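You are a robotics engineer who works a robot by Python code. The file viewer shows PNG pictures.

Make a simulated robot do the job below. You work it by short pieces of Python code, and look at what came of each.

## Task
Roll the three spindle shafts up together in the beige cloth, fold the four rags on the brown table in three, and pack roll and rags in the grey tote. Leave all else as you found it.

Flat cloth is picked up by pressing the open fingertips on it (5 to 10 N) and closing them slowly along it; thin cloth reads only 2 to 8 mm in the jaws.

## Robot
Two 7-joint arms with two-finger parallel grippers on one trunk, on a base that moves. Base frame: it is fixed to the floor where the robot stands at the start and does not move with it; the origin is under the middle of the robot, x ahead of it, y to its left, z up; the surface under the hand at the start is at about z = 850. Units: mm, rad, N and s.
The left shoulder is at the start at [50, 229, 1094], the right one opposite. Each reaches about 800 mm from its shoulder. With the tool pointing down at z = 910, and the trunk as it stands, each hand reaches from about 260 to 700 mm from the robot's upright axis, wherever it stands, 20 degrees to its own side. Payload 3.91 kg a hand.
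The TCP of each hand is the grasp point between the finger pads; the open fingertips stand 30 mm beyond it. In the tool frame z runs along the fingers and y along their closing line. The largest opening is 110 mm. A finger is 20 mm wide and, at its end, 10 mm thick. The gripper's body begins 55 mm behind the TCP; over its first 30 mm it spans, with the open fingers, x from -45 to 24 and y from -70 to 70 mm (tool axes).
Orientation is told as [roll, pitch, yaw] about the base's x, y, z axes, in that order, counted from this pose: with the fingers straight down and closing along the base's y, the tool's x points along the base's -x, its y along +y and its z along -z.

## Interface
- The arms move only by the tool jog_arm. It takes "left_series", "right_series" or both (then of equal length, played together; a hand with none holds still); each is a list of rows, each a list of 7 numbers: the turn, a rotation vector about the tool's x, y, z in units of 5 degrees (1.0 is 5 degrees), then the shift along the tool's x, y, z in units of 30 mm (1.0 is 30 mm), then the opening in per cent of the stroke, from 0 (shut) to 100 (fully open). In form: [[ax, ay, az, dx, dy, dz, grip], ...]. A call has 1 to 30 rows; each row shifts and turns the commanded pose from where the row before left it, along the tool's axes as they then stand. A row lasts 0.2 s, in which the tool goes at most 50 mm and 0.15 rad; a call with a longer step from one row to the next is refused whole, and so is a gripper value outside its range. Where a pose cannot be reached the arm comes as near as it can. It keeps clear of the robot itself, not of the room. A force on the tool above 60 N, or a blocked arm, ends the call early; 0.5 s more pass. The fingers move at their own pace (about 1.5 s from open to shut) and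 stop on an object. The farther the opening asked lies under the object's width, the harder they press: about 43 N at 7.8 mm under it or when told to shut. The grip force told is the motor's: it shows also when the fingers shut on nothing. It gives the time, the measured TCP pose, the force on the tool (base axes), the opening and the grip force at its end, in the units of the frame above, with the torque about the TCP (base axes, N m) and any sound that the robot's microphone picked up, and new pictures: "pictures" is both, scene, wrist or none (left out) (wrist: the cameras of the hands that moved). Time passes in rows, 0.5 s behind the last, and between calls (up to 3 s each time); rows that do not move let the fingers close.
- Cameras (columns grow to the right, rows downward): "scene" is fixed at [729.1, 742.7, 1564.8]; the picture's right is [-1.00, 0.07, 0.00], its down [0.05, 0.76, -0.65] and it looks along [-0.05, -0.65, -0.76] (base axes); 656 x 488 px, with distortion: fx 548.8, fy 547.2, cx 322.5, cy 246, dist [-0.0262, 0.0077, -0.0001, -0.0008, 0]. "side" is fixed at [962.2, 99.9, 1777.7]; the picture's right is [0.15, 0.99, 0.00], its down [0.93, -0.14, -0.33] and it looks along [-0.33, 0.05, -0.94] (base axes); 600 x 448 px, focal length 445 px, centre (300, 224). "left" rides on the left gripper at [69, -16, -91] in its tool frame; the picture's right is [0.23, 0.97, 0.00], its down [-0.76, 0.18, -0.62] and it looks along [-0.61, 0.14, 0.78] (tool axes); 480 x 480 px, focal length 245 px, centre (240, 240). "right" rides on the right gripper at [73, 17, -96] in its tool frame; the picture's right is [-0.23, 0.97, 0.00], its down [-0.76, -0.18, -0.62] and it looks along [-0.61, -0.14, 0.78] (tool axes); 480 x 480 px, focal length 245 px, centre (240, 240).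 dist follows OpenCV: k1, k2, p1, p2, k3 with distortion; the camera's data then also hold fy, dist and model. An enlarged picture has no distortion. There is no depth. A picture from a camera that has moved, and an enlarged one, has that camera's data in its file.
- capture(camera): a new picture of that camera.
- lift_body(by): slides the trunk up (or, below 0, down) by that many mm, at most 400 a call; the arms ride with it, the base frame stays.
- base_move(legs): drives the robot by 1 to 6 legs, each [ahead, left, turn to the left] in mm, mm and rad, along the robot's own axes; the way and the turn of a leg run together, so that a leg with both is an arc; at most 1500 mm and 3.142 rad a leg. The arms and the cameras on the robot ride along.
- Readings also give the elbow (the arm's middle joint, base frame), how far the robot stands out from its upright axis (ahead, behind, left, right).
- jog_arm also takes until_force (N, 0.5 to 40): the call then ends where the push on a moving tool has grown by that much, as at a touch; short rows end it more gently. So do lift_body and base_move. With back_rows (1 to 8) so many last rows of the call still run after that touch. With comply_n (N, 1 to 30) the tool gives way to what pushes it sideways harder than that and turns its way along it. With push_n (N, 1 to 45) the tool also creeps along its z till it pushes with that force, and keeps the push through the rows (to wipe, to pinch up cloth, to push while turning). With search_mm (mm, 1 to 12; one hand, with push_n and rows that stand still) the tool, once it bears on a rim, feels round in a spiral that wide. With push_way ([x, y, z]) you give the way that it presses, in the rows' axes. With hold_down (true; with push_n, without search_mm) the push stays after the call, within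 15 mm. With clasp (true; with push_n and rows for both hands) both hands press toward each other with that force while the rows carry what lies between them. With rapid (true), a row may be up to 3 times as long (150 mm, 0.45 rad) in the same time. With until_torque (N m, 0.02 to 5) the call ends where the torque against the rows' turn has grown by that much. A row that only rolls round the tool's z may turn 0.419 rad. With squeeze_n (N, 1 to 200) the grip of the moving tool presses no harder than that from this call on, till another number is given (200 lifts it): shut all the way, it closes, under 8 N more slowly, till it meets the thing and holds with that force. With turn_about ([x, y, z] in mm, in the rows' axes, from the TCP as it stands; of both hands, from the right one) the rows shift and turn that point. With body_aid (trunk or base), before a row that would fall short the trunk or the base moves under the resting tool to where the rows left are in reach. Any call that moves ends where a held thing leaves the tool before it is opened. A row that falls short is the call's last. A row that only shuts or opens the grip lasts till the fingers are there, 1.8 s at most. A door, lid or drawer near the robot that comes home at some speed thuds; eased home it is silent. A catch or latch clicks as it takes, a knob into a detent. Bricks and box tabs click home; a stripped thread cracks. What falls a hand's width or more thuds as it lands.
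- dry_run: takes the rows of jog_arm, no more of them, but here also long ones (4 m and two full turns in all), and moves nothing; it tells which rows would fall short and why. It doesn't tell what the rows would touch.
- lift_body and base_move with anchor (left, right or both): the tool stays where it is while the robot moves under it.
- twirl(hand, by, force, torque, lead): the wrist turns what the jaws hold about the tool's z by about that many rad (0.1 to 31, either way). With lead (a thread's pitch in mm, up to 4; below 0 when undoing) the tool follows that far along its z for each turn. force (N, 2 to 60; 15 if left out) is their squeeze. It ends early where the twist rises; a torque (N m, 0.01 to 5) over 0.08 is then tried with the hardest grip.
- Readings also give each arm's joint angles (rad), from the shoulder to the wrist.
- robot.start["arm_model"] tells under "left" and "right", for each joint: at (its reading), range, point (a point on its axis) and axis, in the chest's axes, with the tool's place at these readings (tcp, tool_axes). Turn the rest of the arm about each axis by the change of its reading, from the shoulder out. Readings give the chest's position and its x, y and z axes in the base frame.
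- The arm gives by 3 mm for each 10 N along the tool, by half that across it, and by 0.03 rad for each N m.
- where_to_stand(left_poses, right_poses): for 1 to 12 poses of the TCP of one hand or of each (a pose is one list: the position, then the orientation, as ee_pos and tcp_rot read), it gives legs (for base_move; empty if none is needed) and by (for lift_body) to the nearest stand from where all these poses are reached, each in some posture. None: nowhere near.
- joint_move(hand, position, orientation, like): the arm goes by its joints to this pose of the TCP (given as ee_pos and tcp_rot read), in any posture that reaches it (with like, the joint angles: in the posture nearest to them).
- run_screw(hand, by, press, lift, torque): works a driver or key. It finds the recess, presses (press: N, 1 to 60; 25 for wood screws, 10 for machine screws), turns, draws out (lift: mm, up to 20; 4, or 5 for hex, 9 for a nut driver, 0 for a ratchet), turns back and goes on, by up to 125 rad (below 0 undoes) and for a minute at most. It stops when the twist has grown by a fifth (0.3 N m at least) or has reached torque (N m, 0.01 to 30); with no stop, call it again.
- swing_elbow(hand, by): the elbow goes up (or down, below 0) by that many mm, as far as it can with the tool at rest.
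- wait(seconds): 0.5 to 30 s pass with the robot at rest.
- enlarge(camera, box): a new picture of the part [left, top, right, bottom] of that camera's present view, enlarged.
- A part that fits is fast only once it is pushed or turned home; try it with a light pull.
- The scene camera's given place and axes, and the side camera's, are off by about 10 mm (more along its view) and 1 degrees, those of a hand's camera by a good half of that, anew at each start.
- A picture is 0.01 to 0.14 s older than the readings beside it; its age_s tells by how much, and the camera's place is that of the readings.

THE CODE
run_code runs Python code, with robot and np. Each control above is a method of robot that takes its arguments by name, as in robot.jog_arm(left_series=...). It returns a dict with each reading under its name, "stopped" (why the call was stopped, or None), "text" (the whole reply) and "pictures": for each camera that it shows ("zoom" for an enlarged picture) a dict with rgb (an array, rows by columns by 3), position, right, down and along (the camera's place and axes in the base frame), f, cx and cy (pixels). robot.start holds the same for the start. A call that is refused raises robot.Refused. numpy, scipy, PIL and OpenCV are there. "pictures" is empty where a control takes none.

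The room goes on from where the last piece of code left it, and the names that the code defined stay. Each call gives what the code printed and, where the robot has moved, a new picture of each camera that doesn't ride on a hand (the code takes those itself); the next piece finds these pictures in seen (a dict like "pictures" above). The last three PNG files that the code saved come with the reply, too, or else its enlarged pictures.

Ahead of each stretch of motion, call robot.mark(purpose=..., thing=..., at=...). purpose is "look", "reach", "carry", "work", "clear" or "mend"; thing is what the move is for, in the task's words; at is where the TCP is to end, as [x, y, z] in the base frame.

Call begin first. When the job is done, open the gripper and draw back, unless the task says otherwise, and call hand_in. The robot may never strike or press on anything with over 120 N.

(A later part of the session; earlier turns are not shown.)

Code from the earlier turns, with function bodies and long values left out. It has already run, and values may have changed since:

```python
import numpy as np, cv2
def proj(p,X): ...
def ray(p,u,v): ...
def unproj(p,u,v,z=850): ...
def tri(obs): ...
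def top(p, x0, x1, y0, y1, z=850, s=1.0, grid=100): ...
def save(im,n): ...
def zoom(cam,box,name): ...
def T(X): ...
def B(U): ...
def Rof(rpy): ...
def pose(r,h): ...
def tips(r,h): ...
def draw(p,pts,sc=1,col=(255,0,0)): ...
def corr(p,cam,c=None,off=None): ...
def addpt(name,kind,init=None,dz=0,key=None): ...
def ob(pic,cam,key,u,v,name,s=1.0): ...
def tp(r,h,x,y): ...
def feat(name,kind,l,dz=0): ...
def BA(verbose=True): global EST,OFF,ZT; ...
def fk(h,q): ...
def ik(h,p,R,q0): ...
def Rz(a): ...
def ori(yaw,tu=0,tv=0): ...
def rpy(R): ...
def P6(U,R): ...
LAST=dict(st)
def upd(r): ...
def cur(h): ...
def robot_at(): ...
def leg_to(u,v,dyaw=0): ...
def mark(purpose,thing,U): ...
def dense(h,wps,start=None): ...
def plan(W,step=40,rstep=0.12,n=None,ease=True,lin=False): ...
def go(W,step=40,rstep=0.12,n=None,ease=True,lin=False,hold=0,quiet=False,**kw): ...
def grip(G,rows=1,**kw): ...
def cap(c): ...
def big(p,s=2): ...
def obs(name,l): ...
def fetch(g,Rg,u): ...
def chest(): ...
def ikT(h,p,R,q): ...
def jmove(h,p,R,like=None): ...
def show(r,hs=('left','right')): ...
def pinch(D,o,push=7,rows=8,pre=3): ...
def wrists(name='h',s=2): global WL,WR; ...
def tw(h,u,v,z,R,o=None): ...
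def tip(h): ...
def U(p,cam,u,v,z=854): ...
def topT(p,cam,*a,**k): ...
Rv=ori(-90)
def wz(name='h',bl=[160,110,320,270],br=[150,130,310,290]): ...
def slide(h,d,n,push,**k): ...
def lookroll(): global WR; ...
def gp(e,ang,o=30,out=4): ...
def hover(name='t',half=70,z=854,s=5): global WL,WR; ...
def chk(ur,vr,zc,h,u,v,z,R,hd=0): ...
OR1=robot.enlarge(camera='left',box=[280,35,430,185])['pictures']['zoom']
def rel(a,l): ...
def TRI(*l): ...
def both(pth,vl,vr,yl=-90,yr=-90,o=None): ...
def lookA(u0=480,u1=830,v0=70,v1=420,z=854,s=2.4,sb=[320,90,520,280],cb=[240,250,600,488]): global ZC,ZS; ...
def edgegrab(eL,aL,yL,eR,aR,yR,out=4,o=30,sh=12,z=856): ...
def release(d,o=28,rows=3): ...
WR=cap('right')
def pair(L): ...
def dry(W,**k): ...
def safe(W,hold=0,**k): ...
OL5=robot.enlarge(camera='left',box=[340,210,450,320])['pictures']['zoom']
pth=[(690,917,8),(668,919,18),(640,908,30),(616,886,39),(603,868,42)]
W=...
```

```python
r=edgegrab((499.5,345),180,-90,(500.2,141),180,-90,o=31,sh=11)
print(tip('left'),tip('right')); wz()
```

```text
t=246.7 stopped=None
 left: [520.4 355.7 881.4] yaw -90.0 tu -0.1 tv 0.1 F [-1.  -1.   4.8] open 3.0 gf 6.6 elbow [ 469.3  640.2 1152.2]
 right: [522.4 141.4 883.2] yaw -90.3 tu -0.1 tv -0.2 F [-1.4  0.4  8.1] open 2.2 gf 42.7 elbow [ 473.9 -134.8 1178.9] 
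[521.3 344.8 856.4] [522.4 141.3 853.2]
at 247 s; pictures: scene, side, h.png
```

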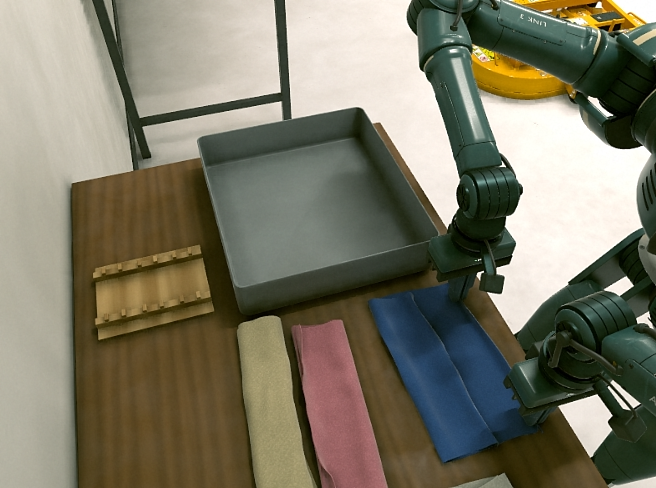

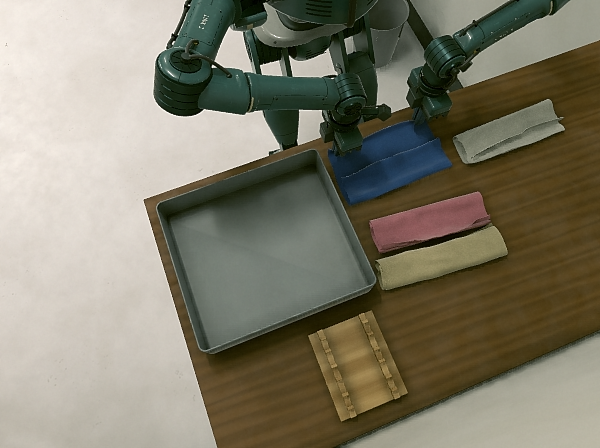

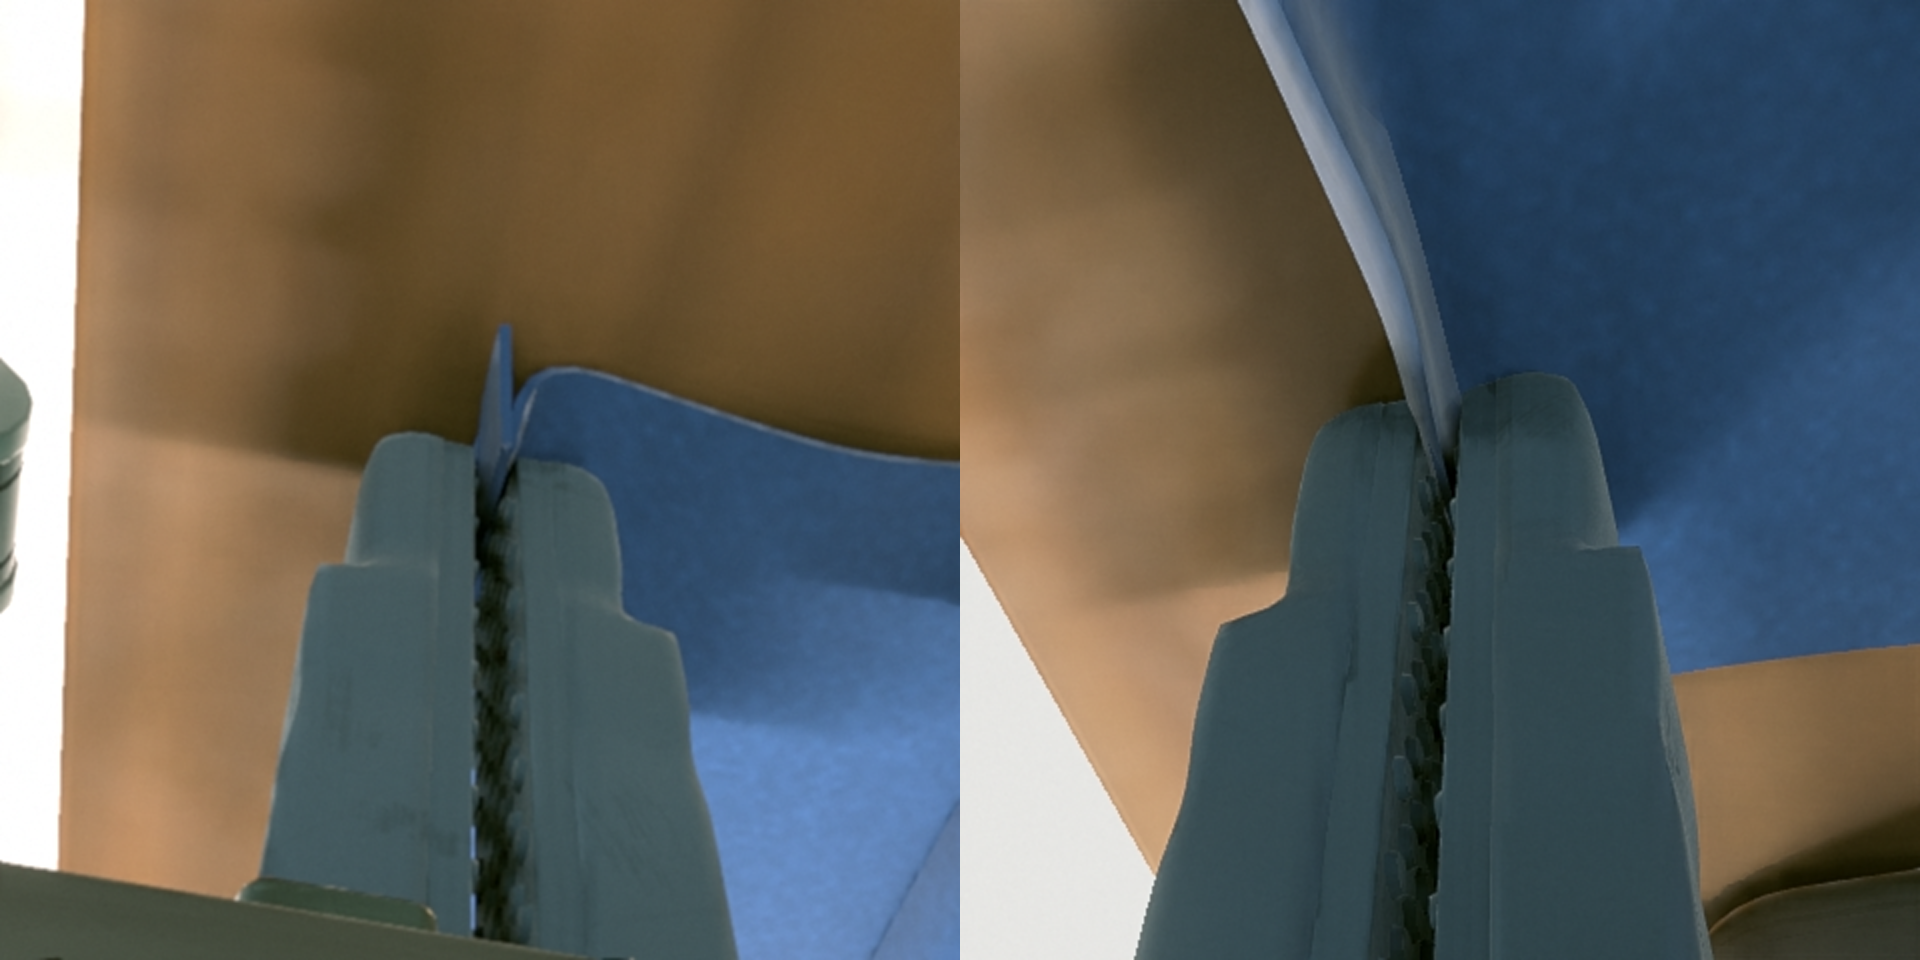

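```python
mark('work','blue rag: fold the second third over',[640,243,898])
pth=[(525,878,0),(543,903,-5),(573,915,-13),(604,908,-22),(628,891,-29),(640,874,-32)]
W=both(pth,344.5,141.5)
r=safe(W,step=14,rstep=0.09,hold=1)
print(tip('left'),tip('right'))
lookA(u0=460,u1=810)
```

```text
17 rows: every row is in reach
t=250.6 stopped=None
 left: [655.  356.  892.5] yaw -90.2 tu -31.7 tv -0.1 F [0.6 0.3 1.2] open 3.0 gf 6.4 elbow [ 517.5  533.7 1105.9]
 right: [656.7 141.5 897.1] yaw -90.0 tu -32.0 tv -0.0 F [1.7 0.  0.1] open 2.2 gf 43.3 elbow [ 520.1  -32.7 1118.1] 
[640.3 345.  872. ] [640.8 141.5 871.7]
at 251 s; pictures: scene, side, t.png
```

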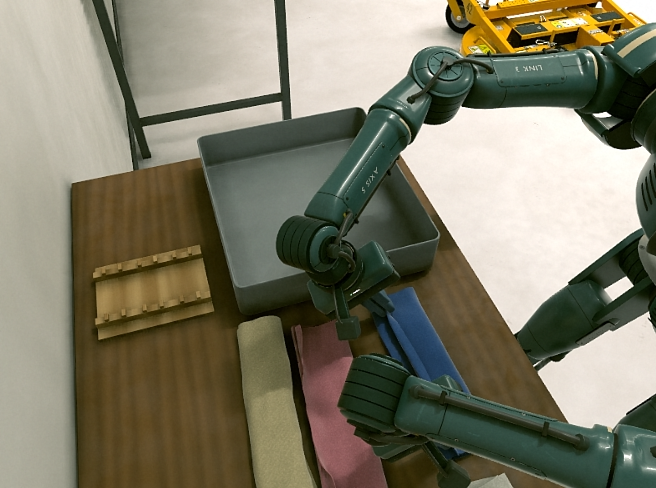

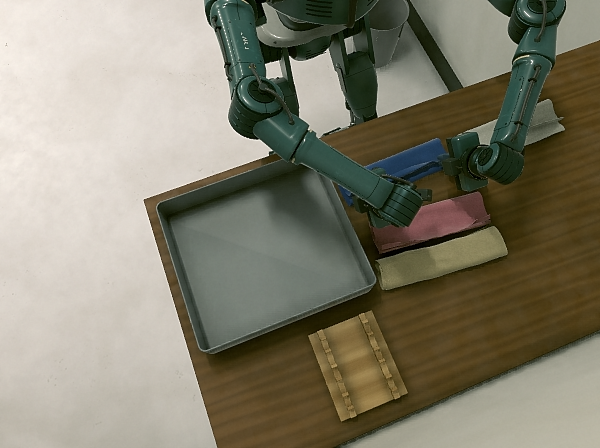

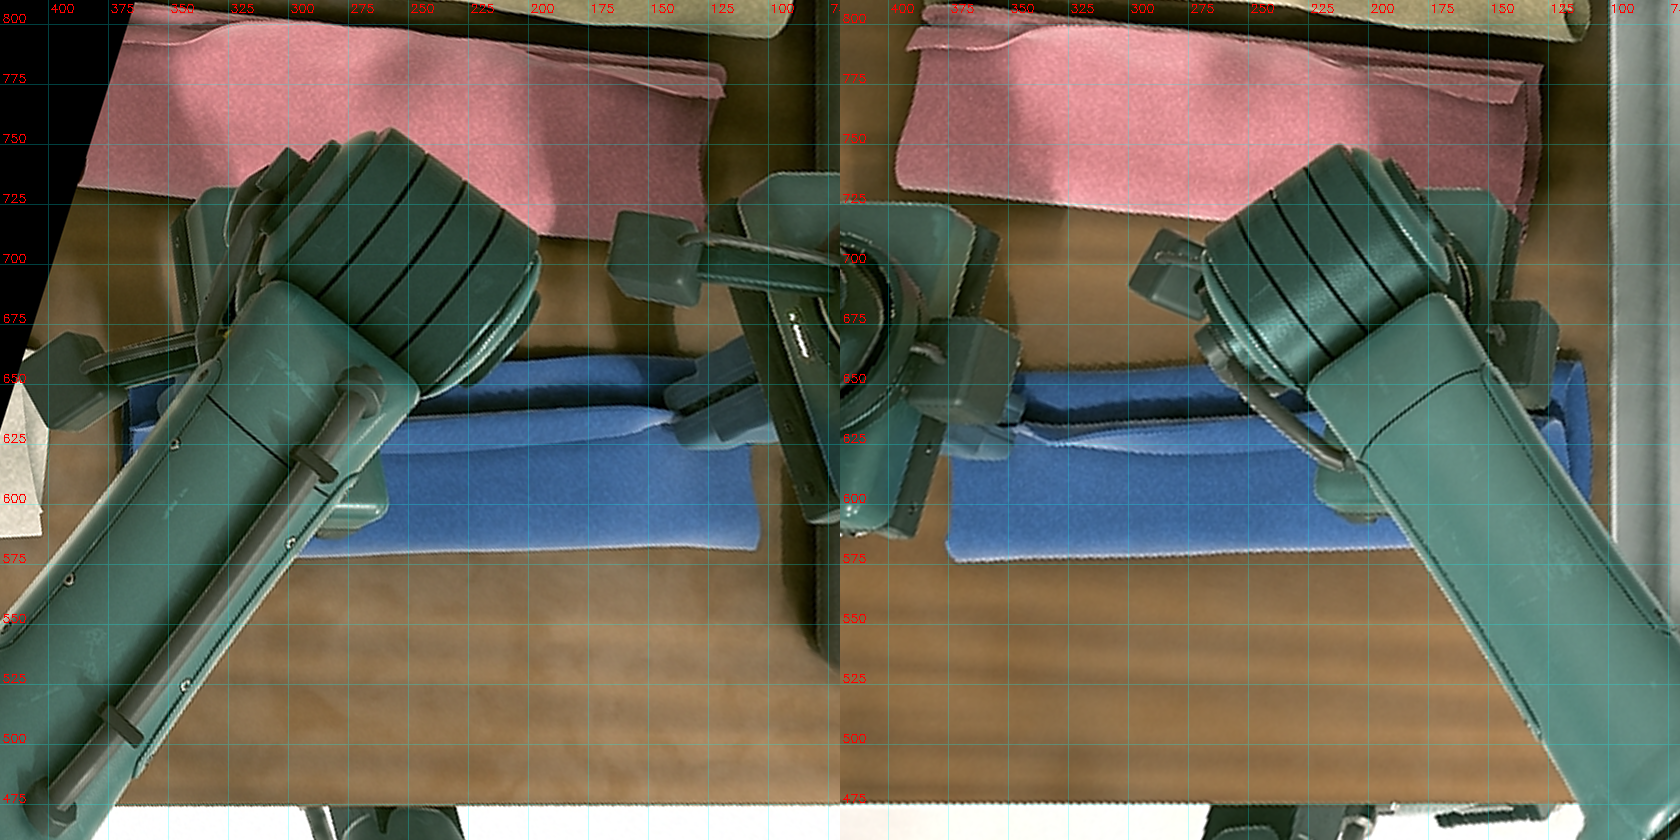

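```python
mark('clear','blue rag: let go',[660,243,900])
release(-1,o=30)
print(tip('left'),tip('right'))
wz(bl=[130,80,370,320],br=[120,80,360,320])
```

```text
t=252.2 stopped=None
 left: [646.6 356.4 897.9] yaw -90.1 tu -31.6 tv -0.0 F [0.7 0.  1.1] open 30.5 gf 0.0 elbow [ 515.5  543.4 1110. ]
 right: [647.2 141.3 902.9] yaw -90.0 tu -31.8 tv -0.0 F [ 1.4 -0.1 -0.1] open 30.0 gf 0.1 elbow [ 517.7  -43.3 1124. ] 
[631.9 345.4 877.3] [631.4 141.3 877.4]
at 252 s; pictures: scene, side, h.png
```

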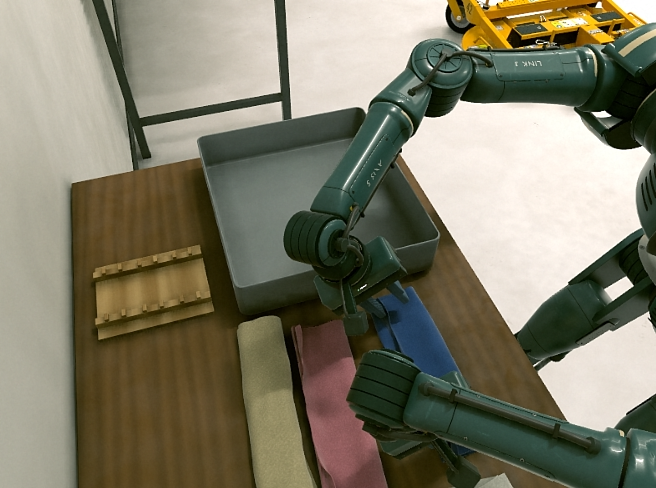

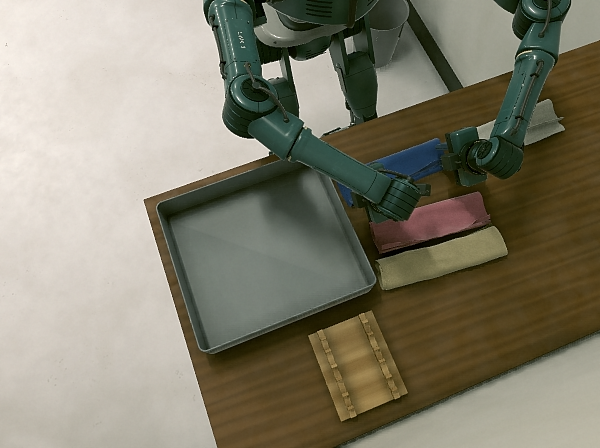

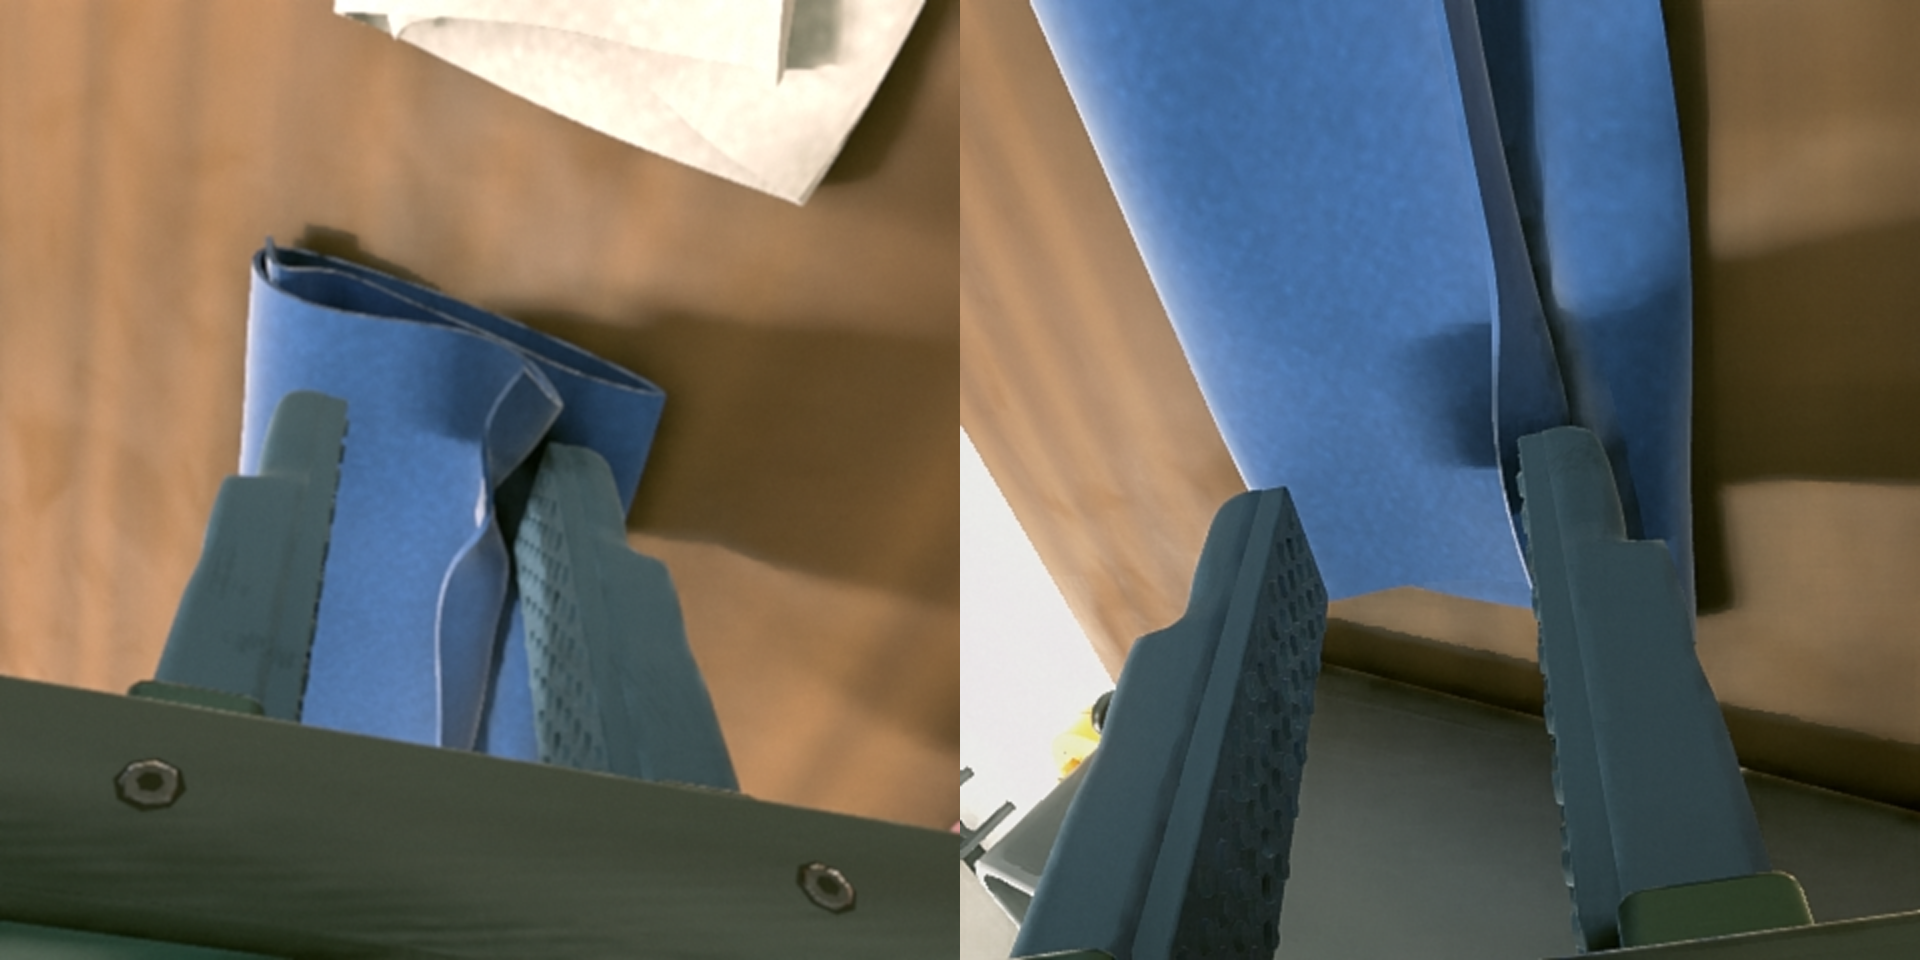

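```python
mark('work','blue rag: stroke the hem flat',[680,243,892])
W={'left':[tw('left',643,345,870,ori(-90,-14)),tw('left',655,345,864,Rv),tw('left',680,345,863.5,Rv),tw('left',690,345,905,Rv)],
   'right':[tw('right',643,141,868,ori(-90,-14)),tw('right',655,141,861.5,Rv),tw('right',677,141,861,Rv),tw('right',683,141,905,Rv)]}
r=safe(W,step=14,rstep=0.1,hold=0)
lookA(u0=460,u1=810)
save(np.hstack([topT(OR1,'right',800,1100,580,880,z=856,s=3,grid=25),topT(OL5,'left',800,1100,580,880,z=856,s=3,grid=25)]),'o')
save(np.hstack([big(OR1,1),big(OL5,1)]) if OR1['rgb'].shape==OL5['rgb'].shape else OR1['rgb'],'o2')
```

```text
14 rows: every row is in reach
t=255.4 stopped=None
 left: [688.9 355.7 930. ] yaw -89.8 tu -0.2 tv -0.1 F [ 0.7 -0.3  0.2] open 30.5 gf 0.0 elbow [ 497.2  583.5 1159.1]
 right: [683.4 141.3 934.9] yaw -89.9 tu -0.3 tv 0.2 F [ 0.7  0.2 -0.1] open 30.0 gf 0.1 elbow [ 495.9  -87.7 1179. ]
at 255 s; pictures: scene, side, t.png, o.png, o2.png
```

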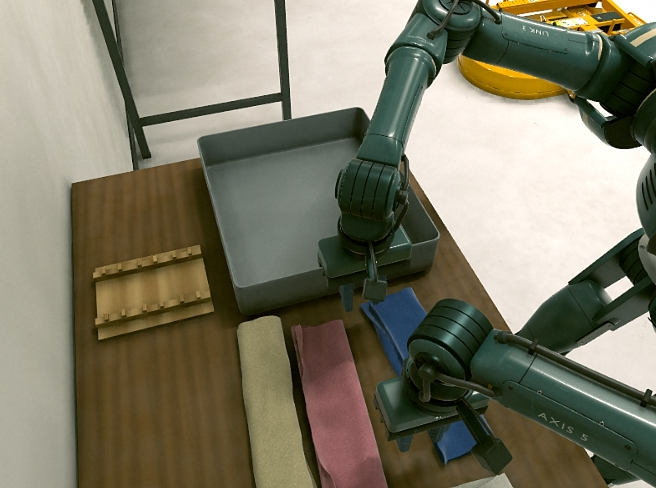

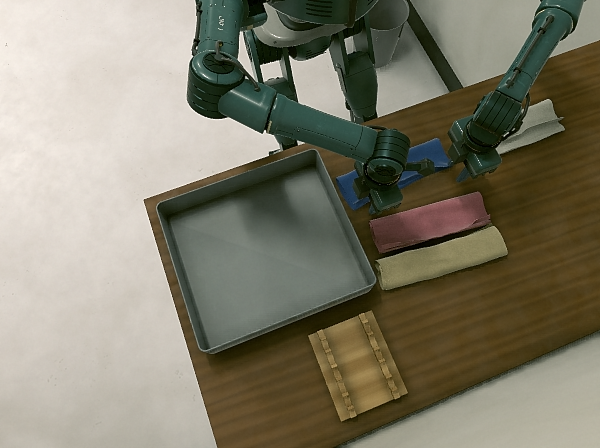

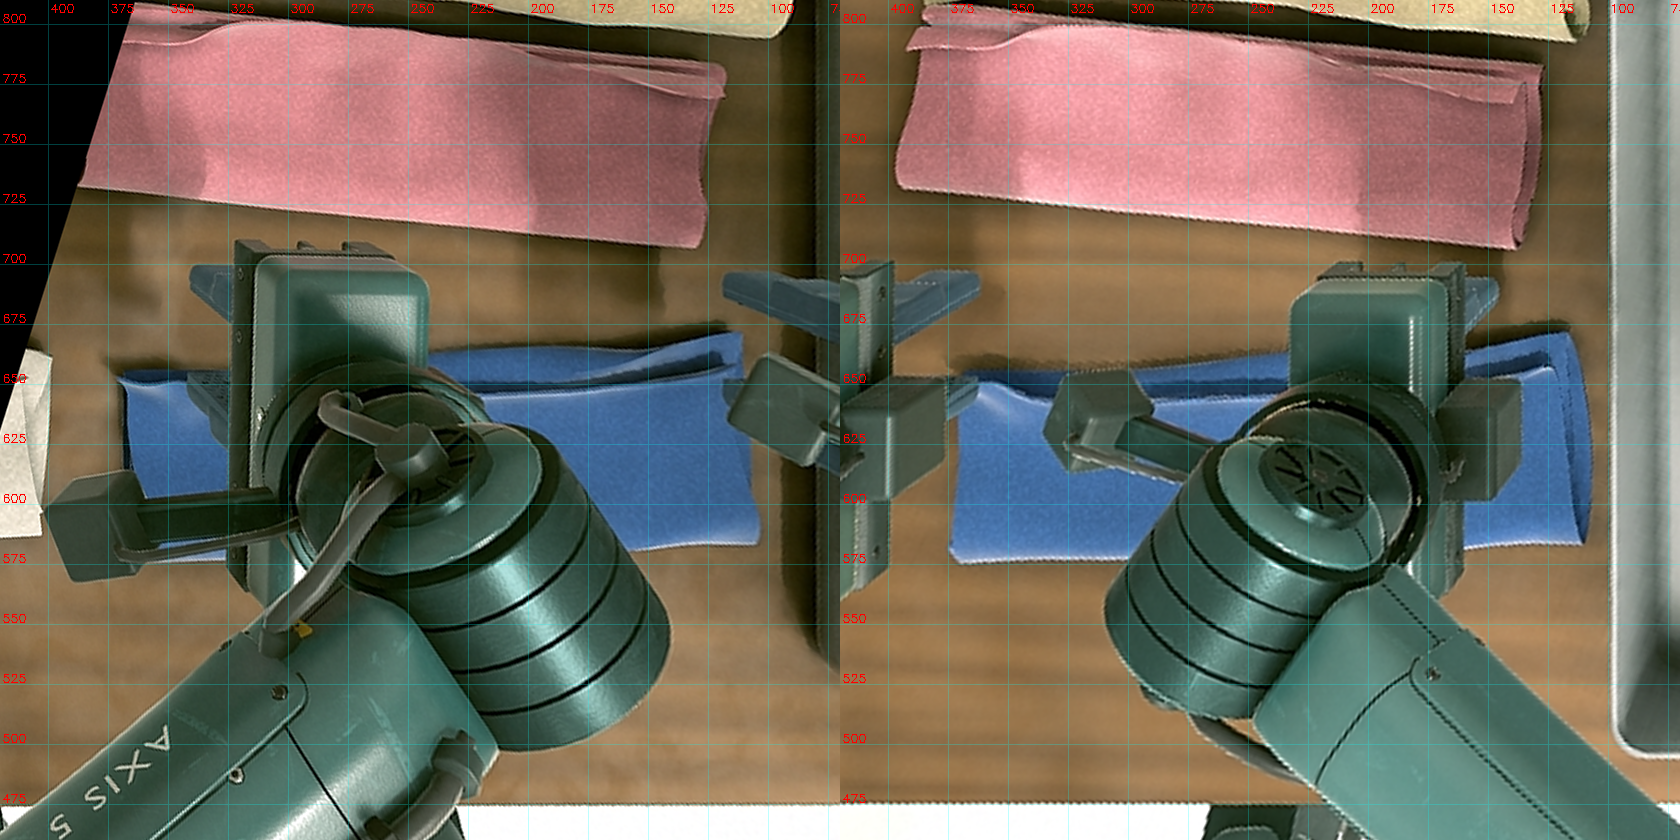

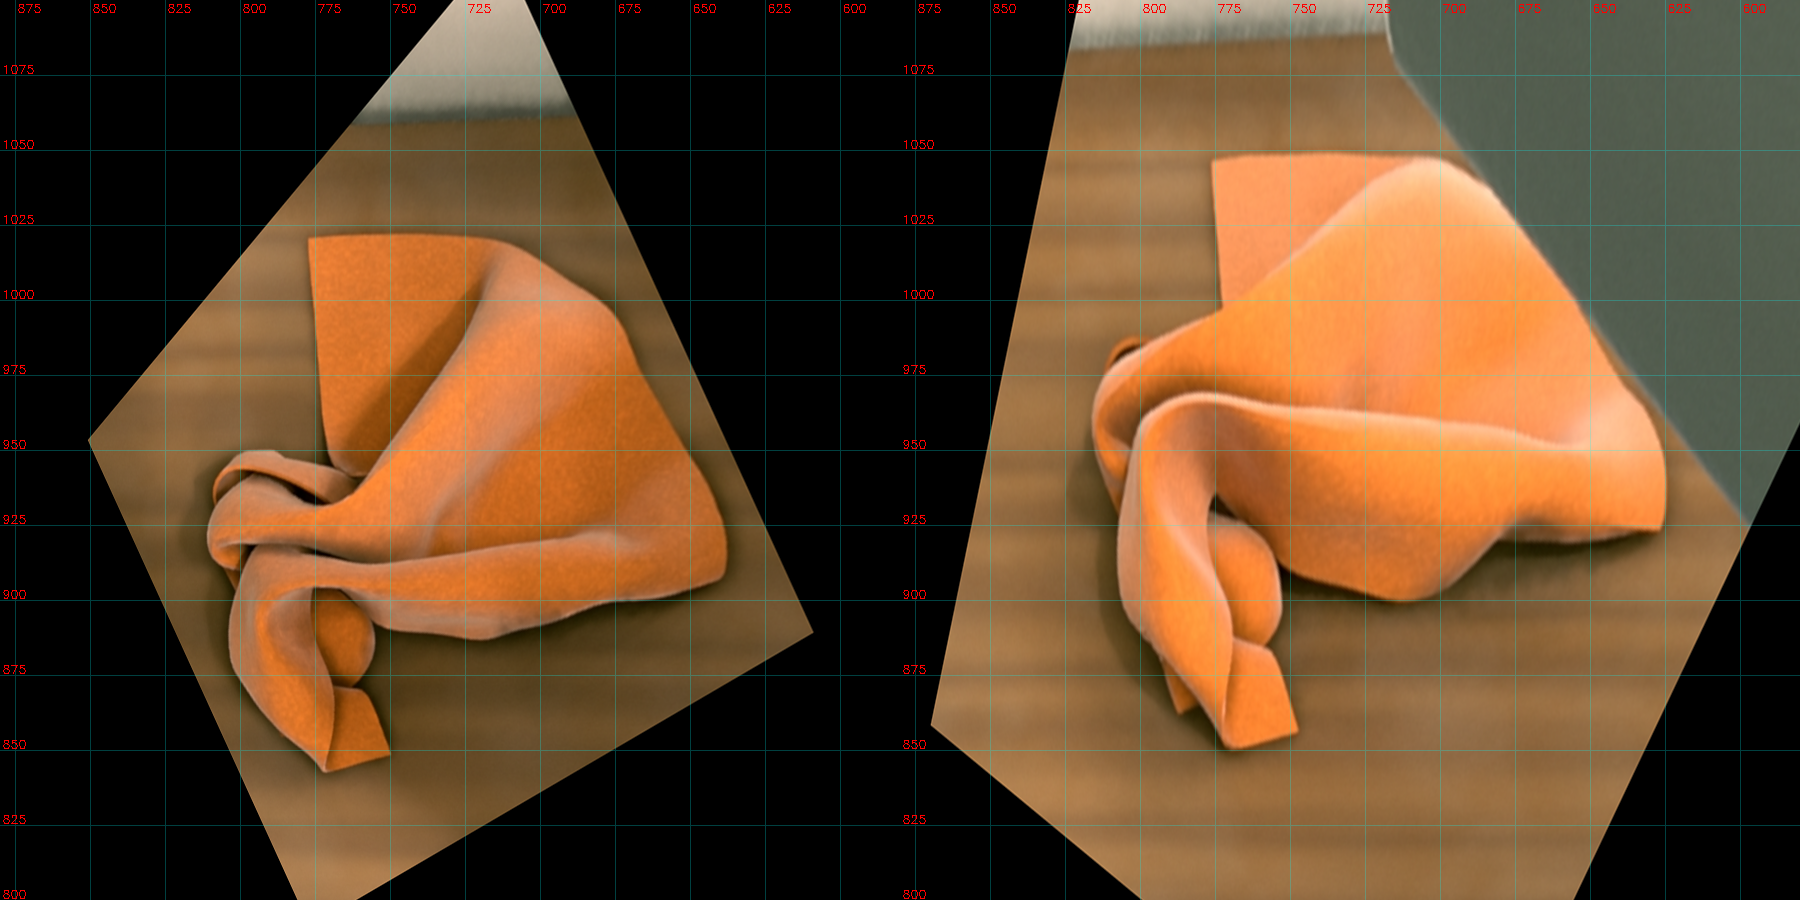

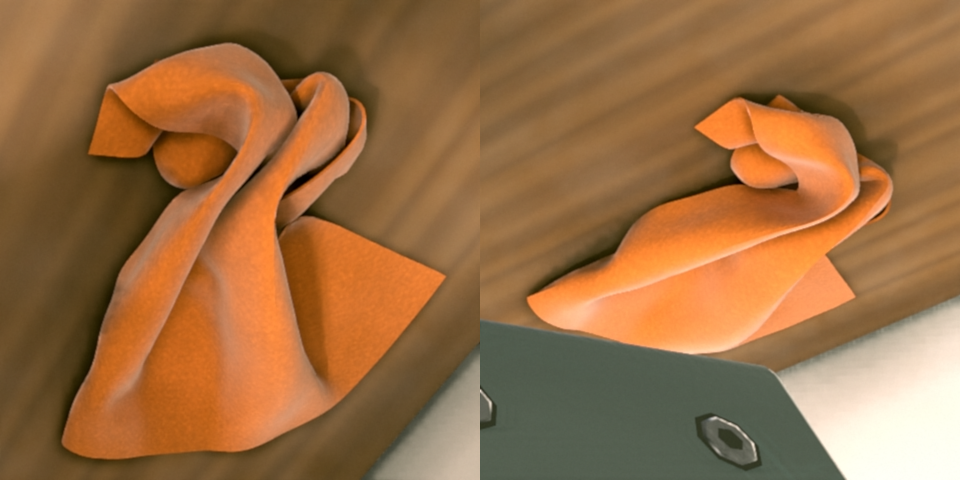

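```python
print({k:v for k,v in LAST.items() if 'stand' in k or 'extent' in k or 'chest' in k or 'out' in k})
for (ur,vr,hd) in [(312,515,12),(312,530,12),(300,520,18)]:
    print(ur,vr,hd,'L',chk(ur,vr,1097,'left',860,760,856,ori(-90),hd)[::2],'R',chk(ur,vr,1097,'right',925,645,856,ori(-90),hd)[::2])
```

```text
{'stands out': [580.0, 300.0, 400.0, 400.0], 'chest position': [103.9, 274.3, 1097.1], 'chest axes': [[0.9736, 0.2282, 0.0], [-0.2282, 0.9736, -0.0001], [0.0, 0.0001, 1.0]], "right joints allow a turn about the tool's z of": [3.84, -2.269], "left joints allow a turn about the tool's z of": [2.269, -3.84], 'right hand out of reach, approached as far as the arm can': 'row 6 (row 6: joint 4 at its end (1 is at the shoulder); short by 9.0 mm and 0.0 rad)'}
312 515 12 L (np.float64(0.0), array([ 588.3,  892. , 1121.3])) R (np.float64(7.9), array([ 667.2,  473.1, 1086.5]))
312 530 12 L (np.float64(0.0), array([ 591.9,  899.7, 1121.5])) R (np.float64(1.0), array([ 671.6,  481.3, 1087.1]))
300 520 18 L (np.float64(0.0), array([ 571.5,  851. , 1108.4])) R (np.float64(0.0), array([ 701. ,  446.3, 1104.2]))
at 255 s; pictures: none, as the robot has not moved
```

```python
mark('reach','orange rag',[810,775,985])
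W={'left':[tw('left',*rel(565,80),955,ori(-92),31)],'right':[tw('right',*rel(570,-95),955,ori(-95),31)]}
r=safe(W,step=30)
r=upd(robot.base_move(legs=[leg_to(296,525,17)])); show(r); print(robot_at(),tip('left'),tip('right'))
wrists()
```

```text
5 rows: every row is in reach
t=256.9 stopped=None
 left: [728.5 334.2 979.6] yaw -92.1 tu -0.3 tv -0.1 F [ 0.2 -0.3 -0.1] open 30.5 gf 0.0 elbow [ 508.2  537.8 1169.8]
 right: [734.4 148.8 985.6] yaw -95.0 tu 0.2 tv -0.3 F [1.1 0.4 0. ] open 30.0 gf 0.2 elbow [ 505.1  -44.7 1187.2] 
t=259.8 stopped=None
 left: [809.1 776.  979.8] yaw -75.1 tu -0.2 tv -0.2 F [ 0.5 -0.1  0.4] open 30.5 gf 0.1 elbow [ 538.4  906.3 1170.2]
 right: [868.9 599.7 985.5] yaw -78.0 tu 0.4 tv -0.3 F [0.7 0.2 0. ] open 30.0 gf 0.0 elbow [ 706.2  347.9 1186.9] 
(array([292.4, 525.4]), np.float64(17.037580023881304)) [810.  764.9 954.8] [869.1 599.5 955.5]
at 260 s; pictures: scene, side, h.png
```

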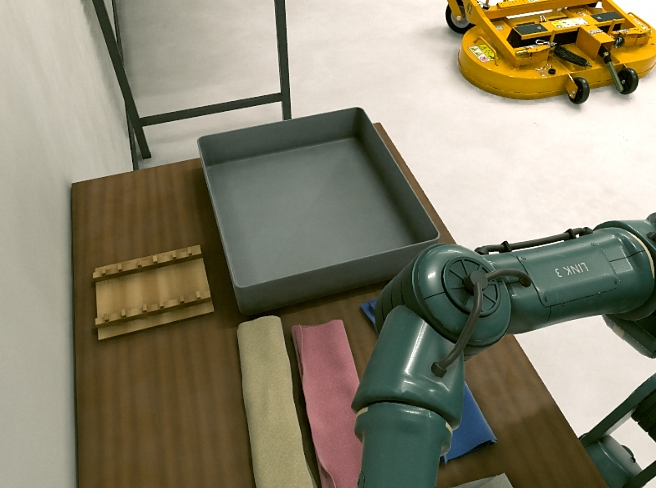

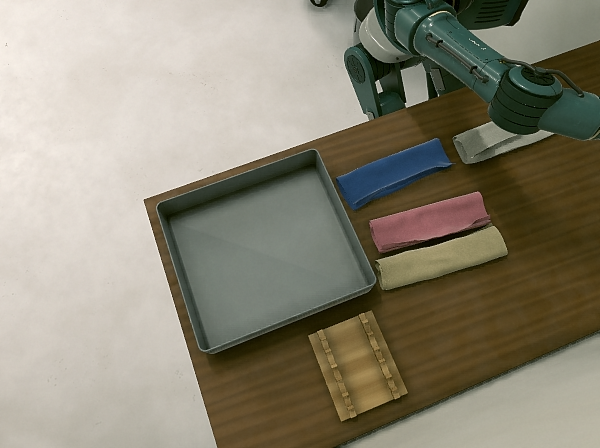

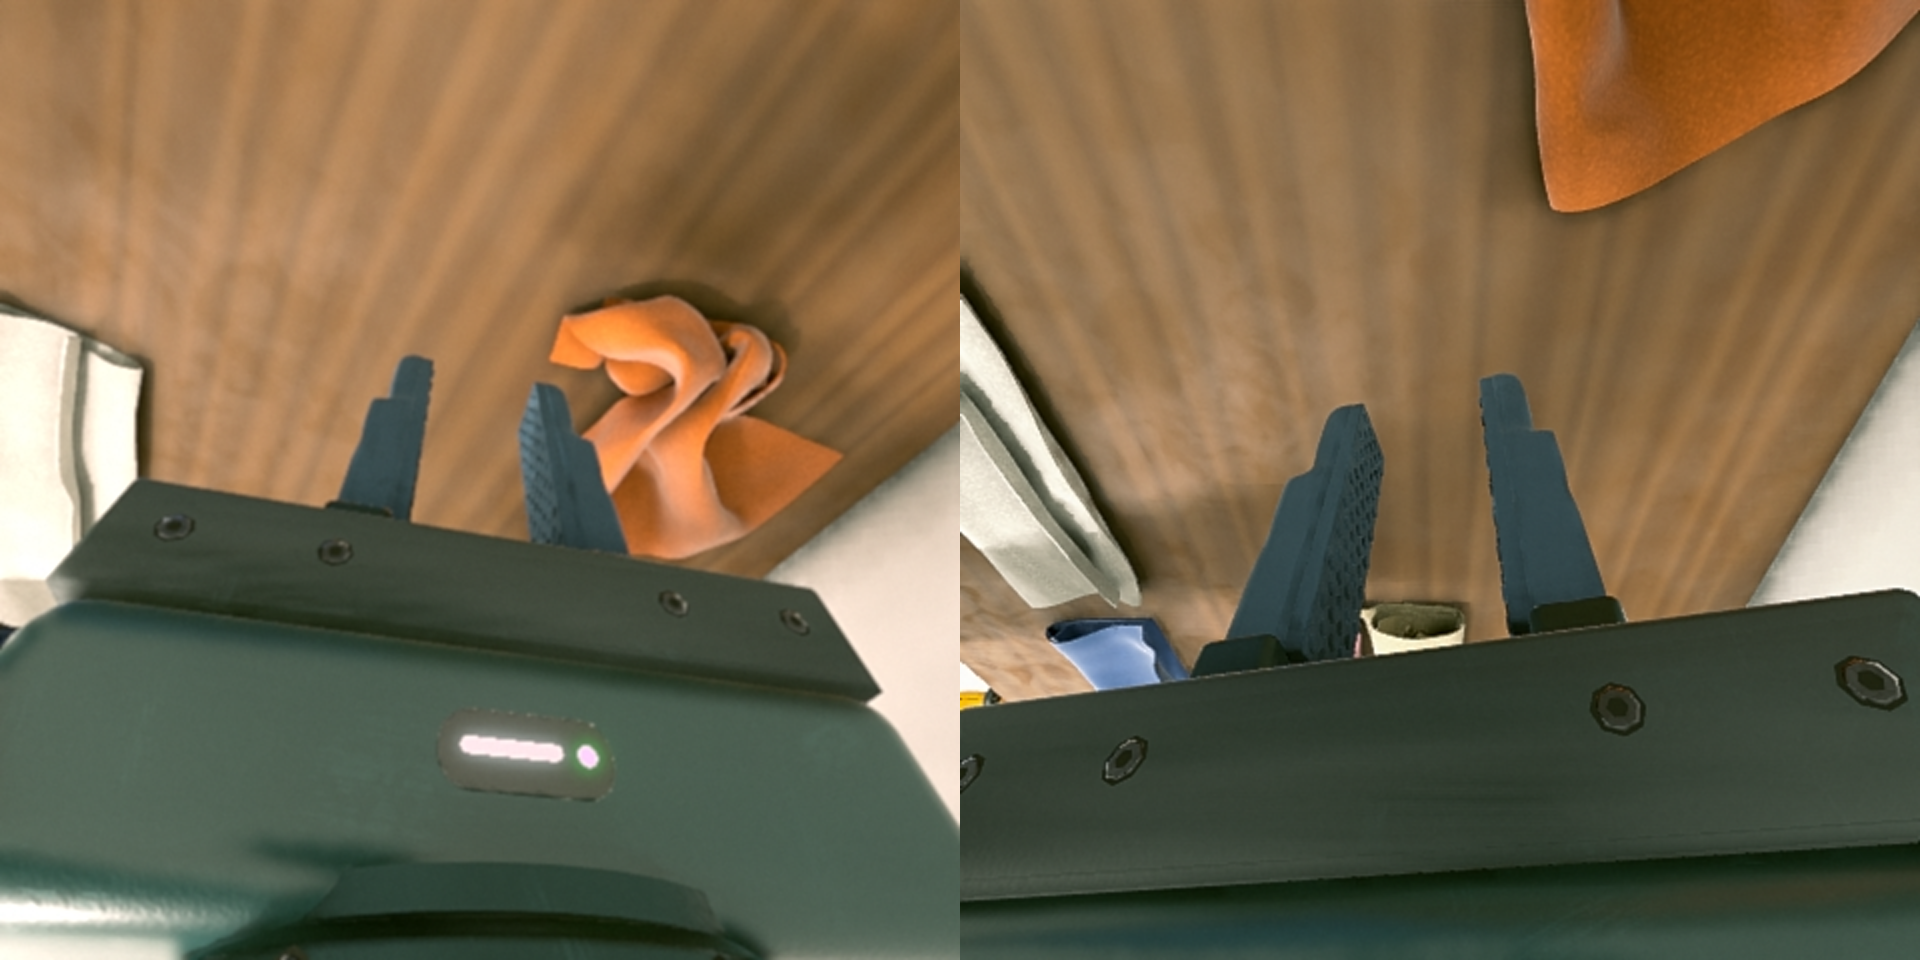

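```python
OL6=robot.enlarge(camera='left',box=[260,130,430,300])['pictures']['zoom']
OL6b=robot.enlarge(camera='left',box=[265,135,355,225])['pictures']['zoom']
OR6=robot.enlarge(camera='right',box=[260,0,420,160])['pictures']['zoom']
save(np.hstack([big(OL6b,2),big(OR6,2)]),'a')
save(np.hstack([topT(OL6,'left',820,1070,600,850,z=854,s=3.6,grid=25),topT(WR,'right',820,1070,600,850,z=854,s=3.6,grid=25)]),'b')
save(big(OL6,2),'c')
```

```text
at 260 s; pictures: a.png, b.png, c.png
```

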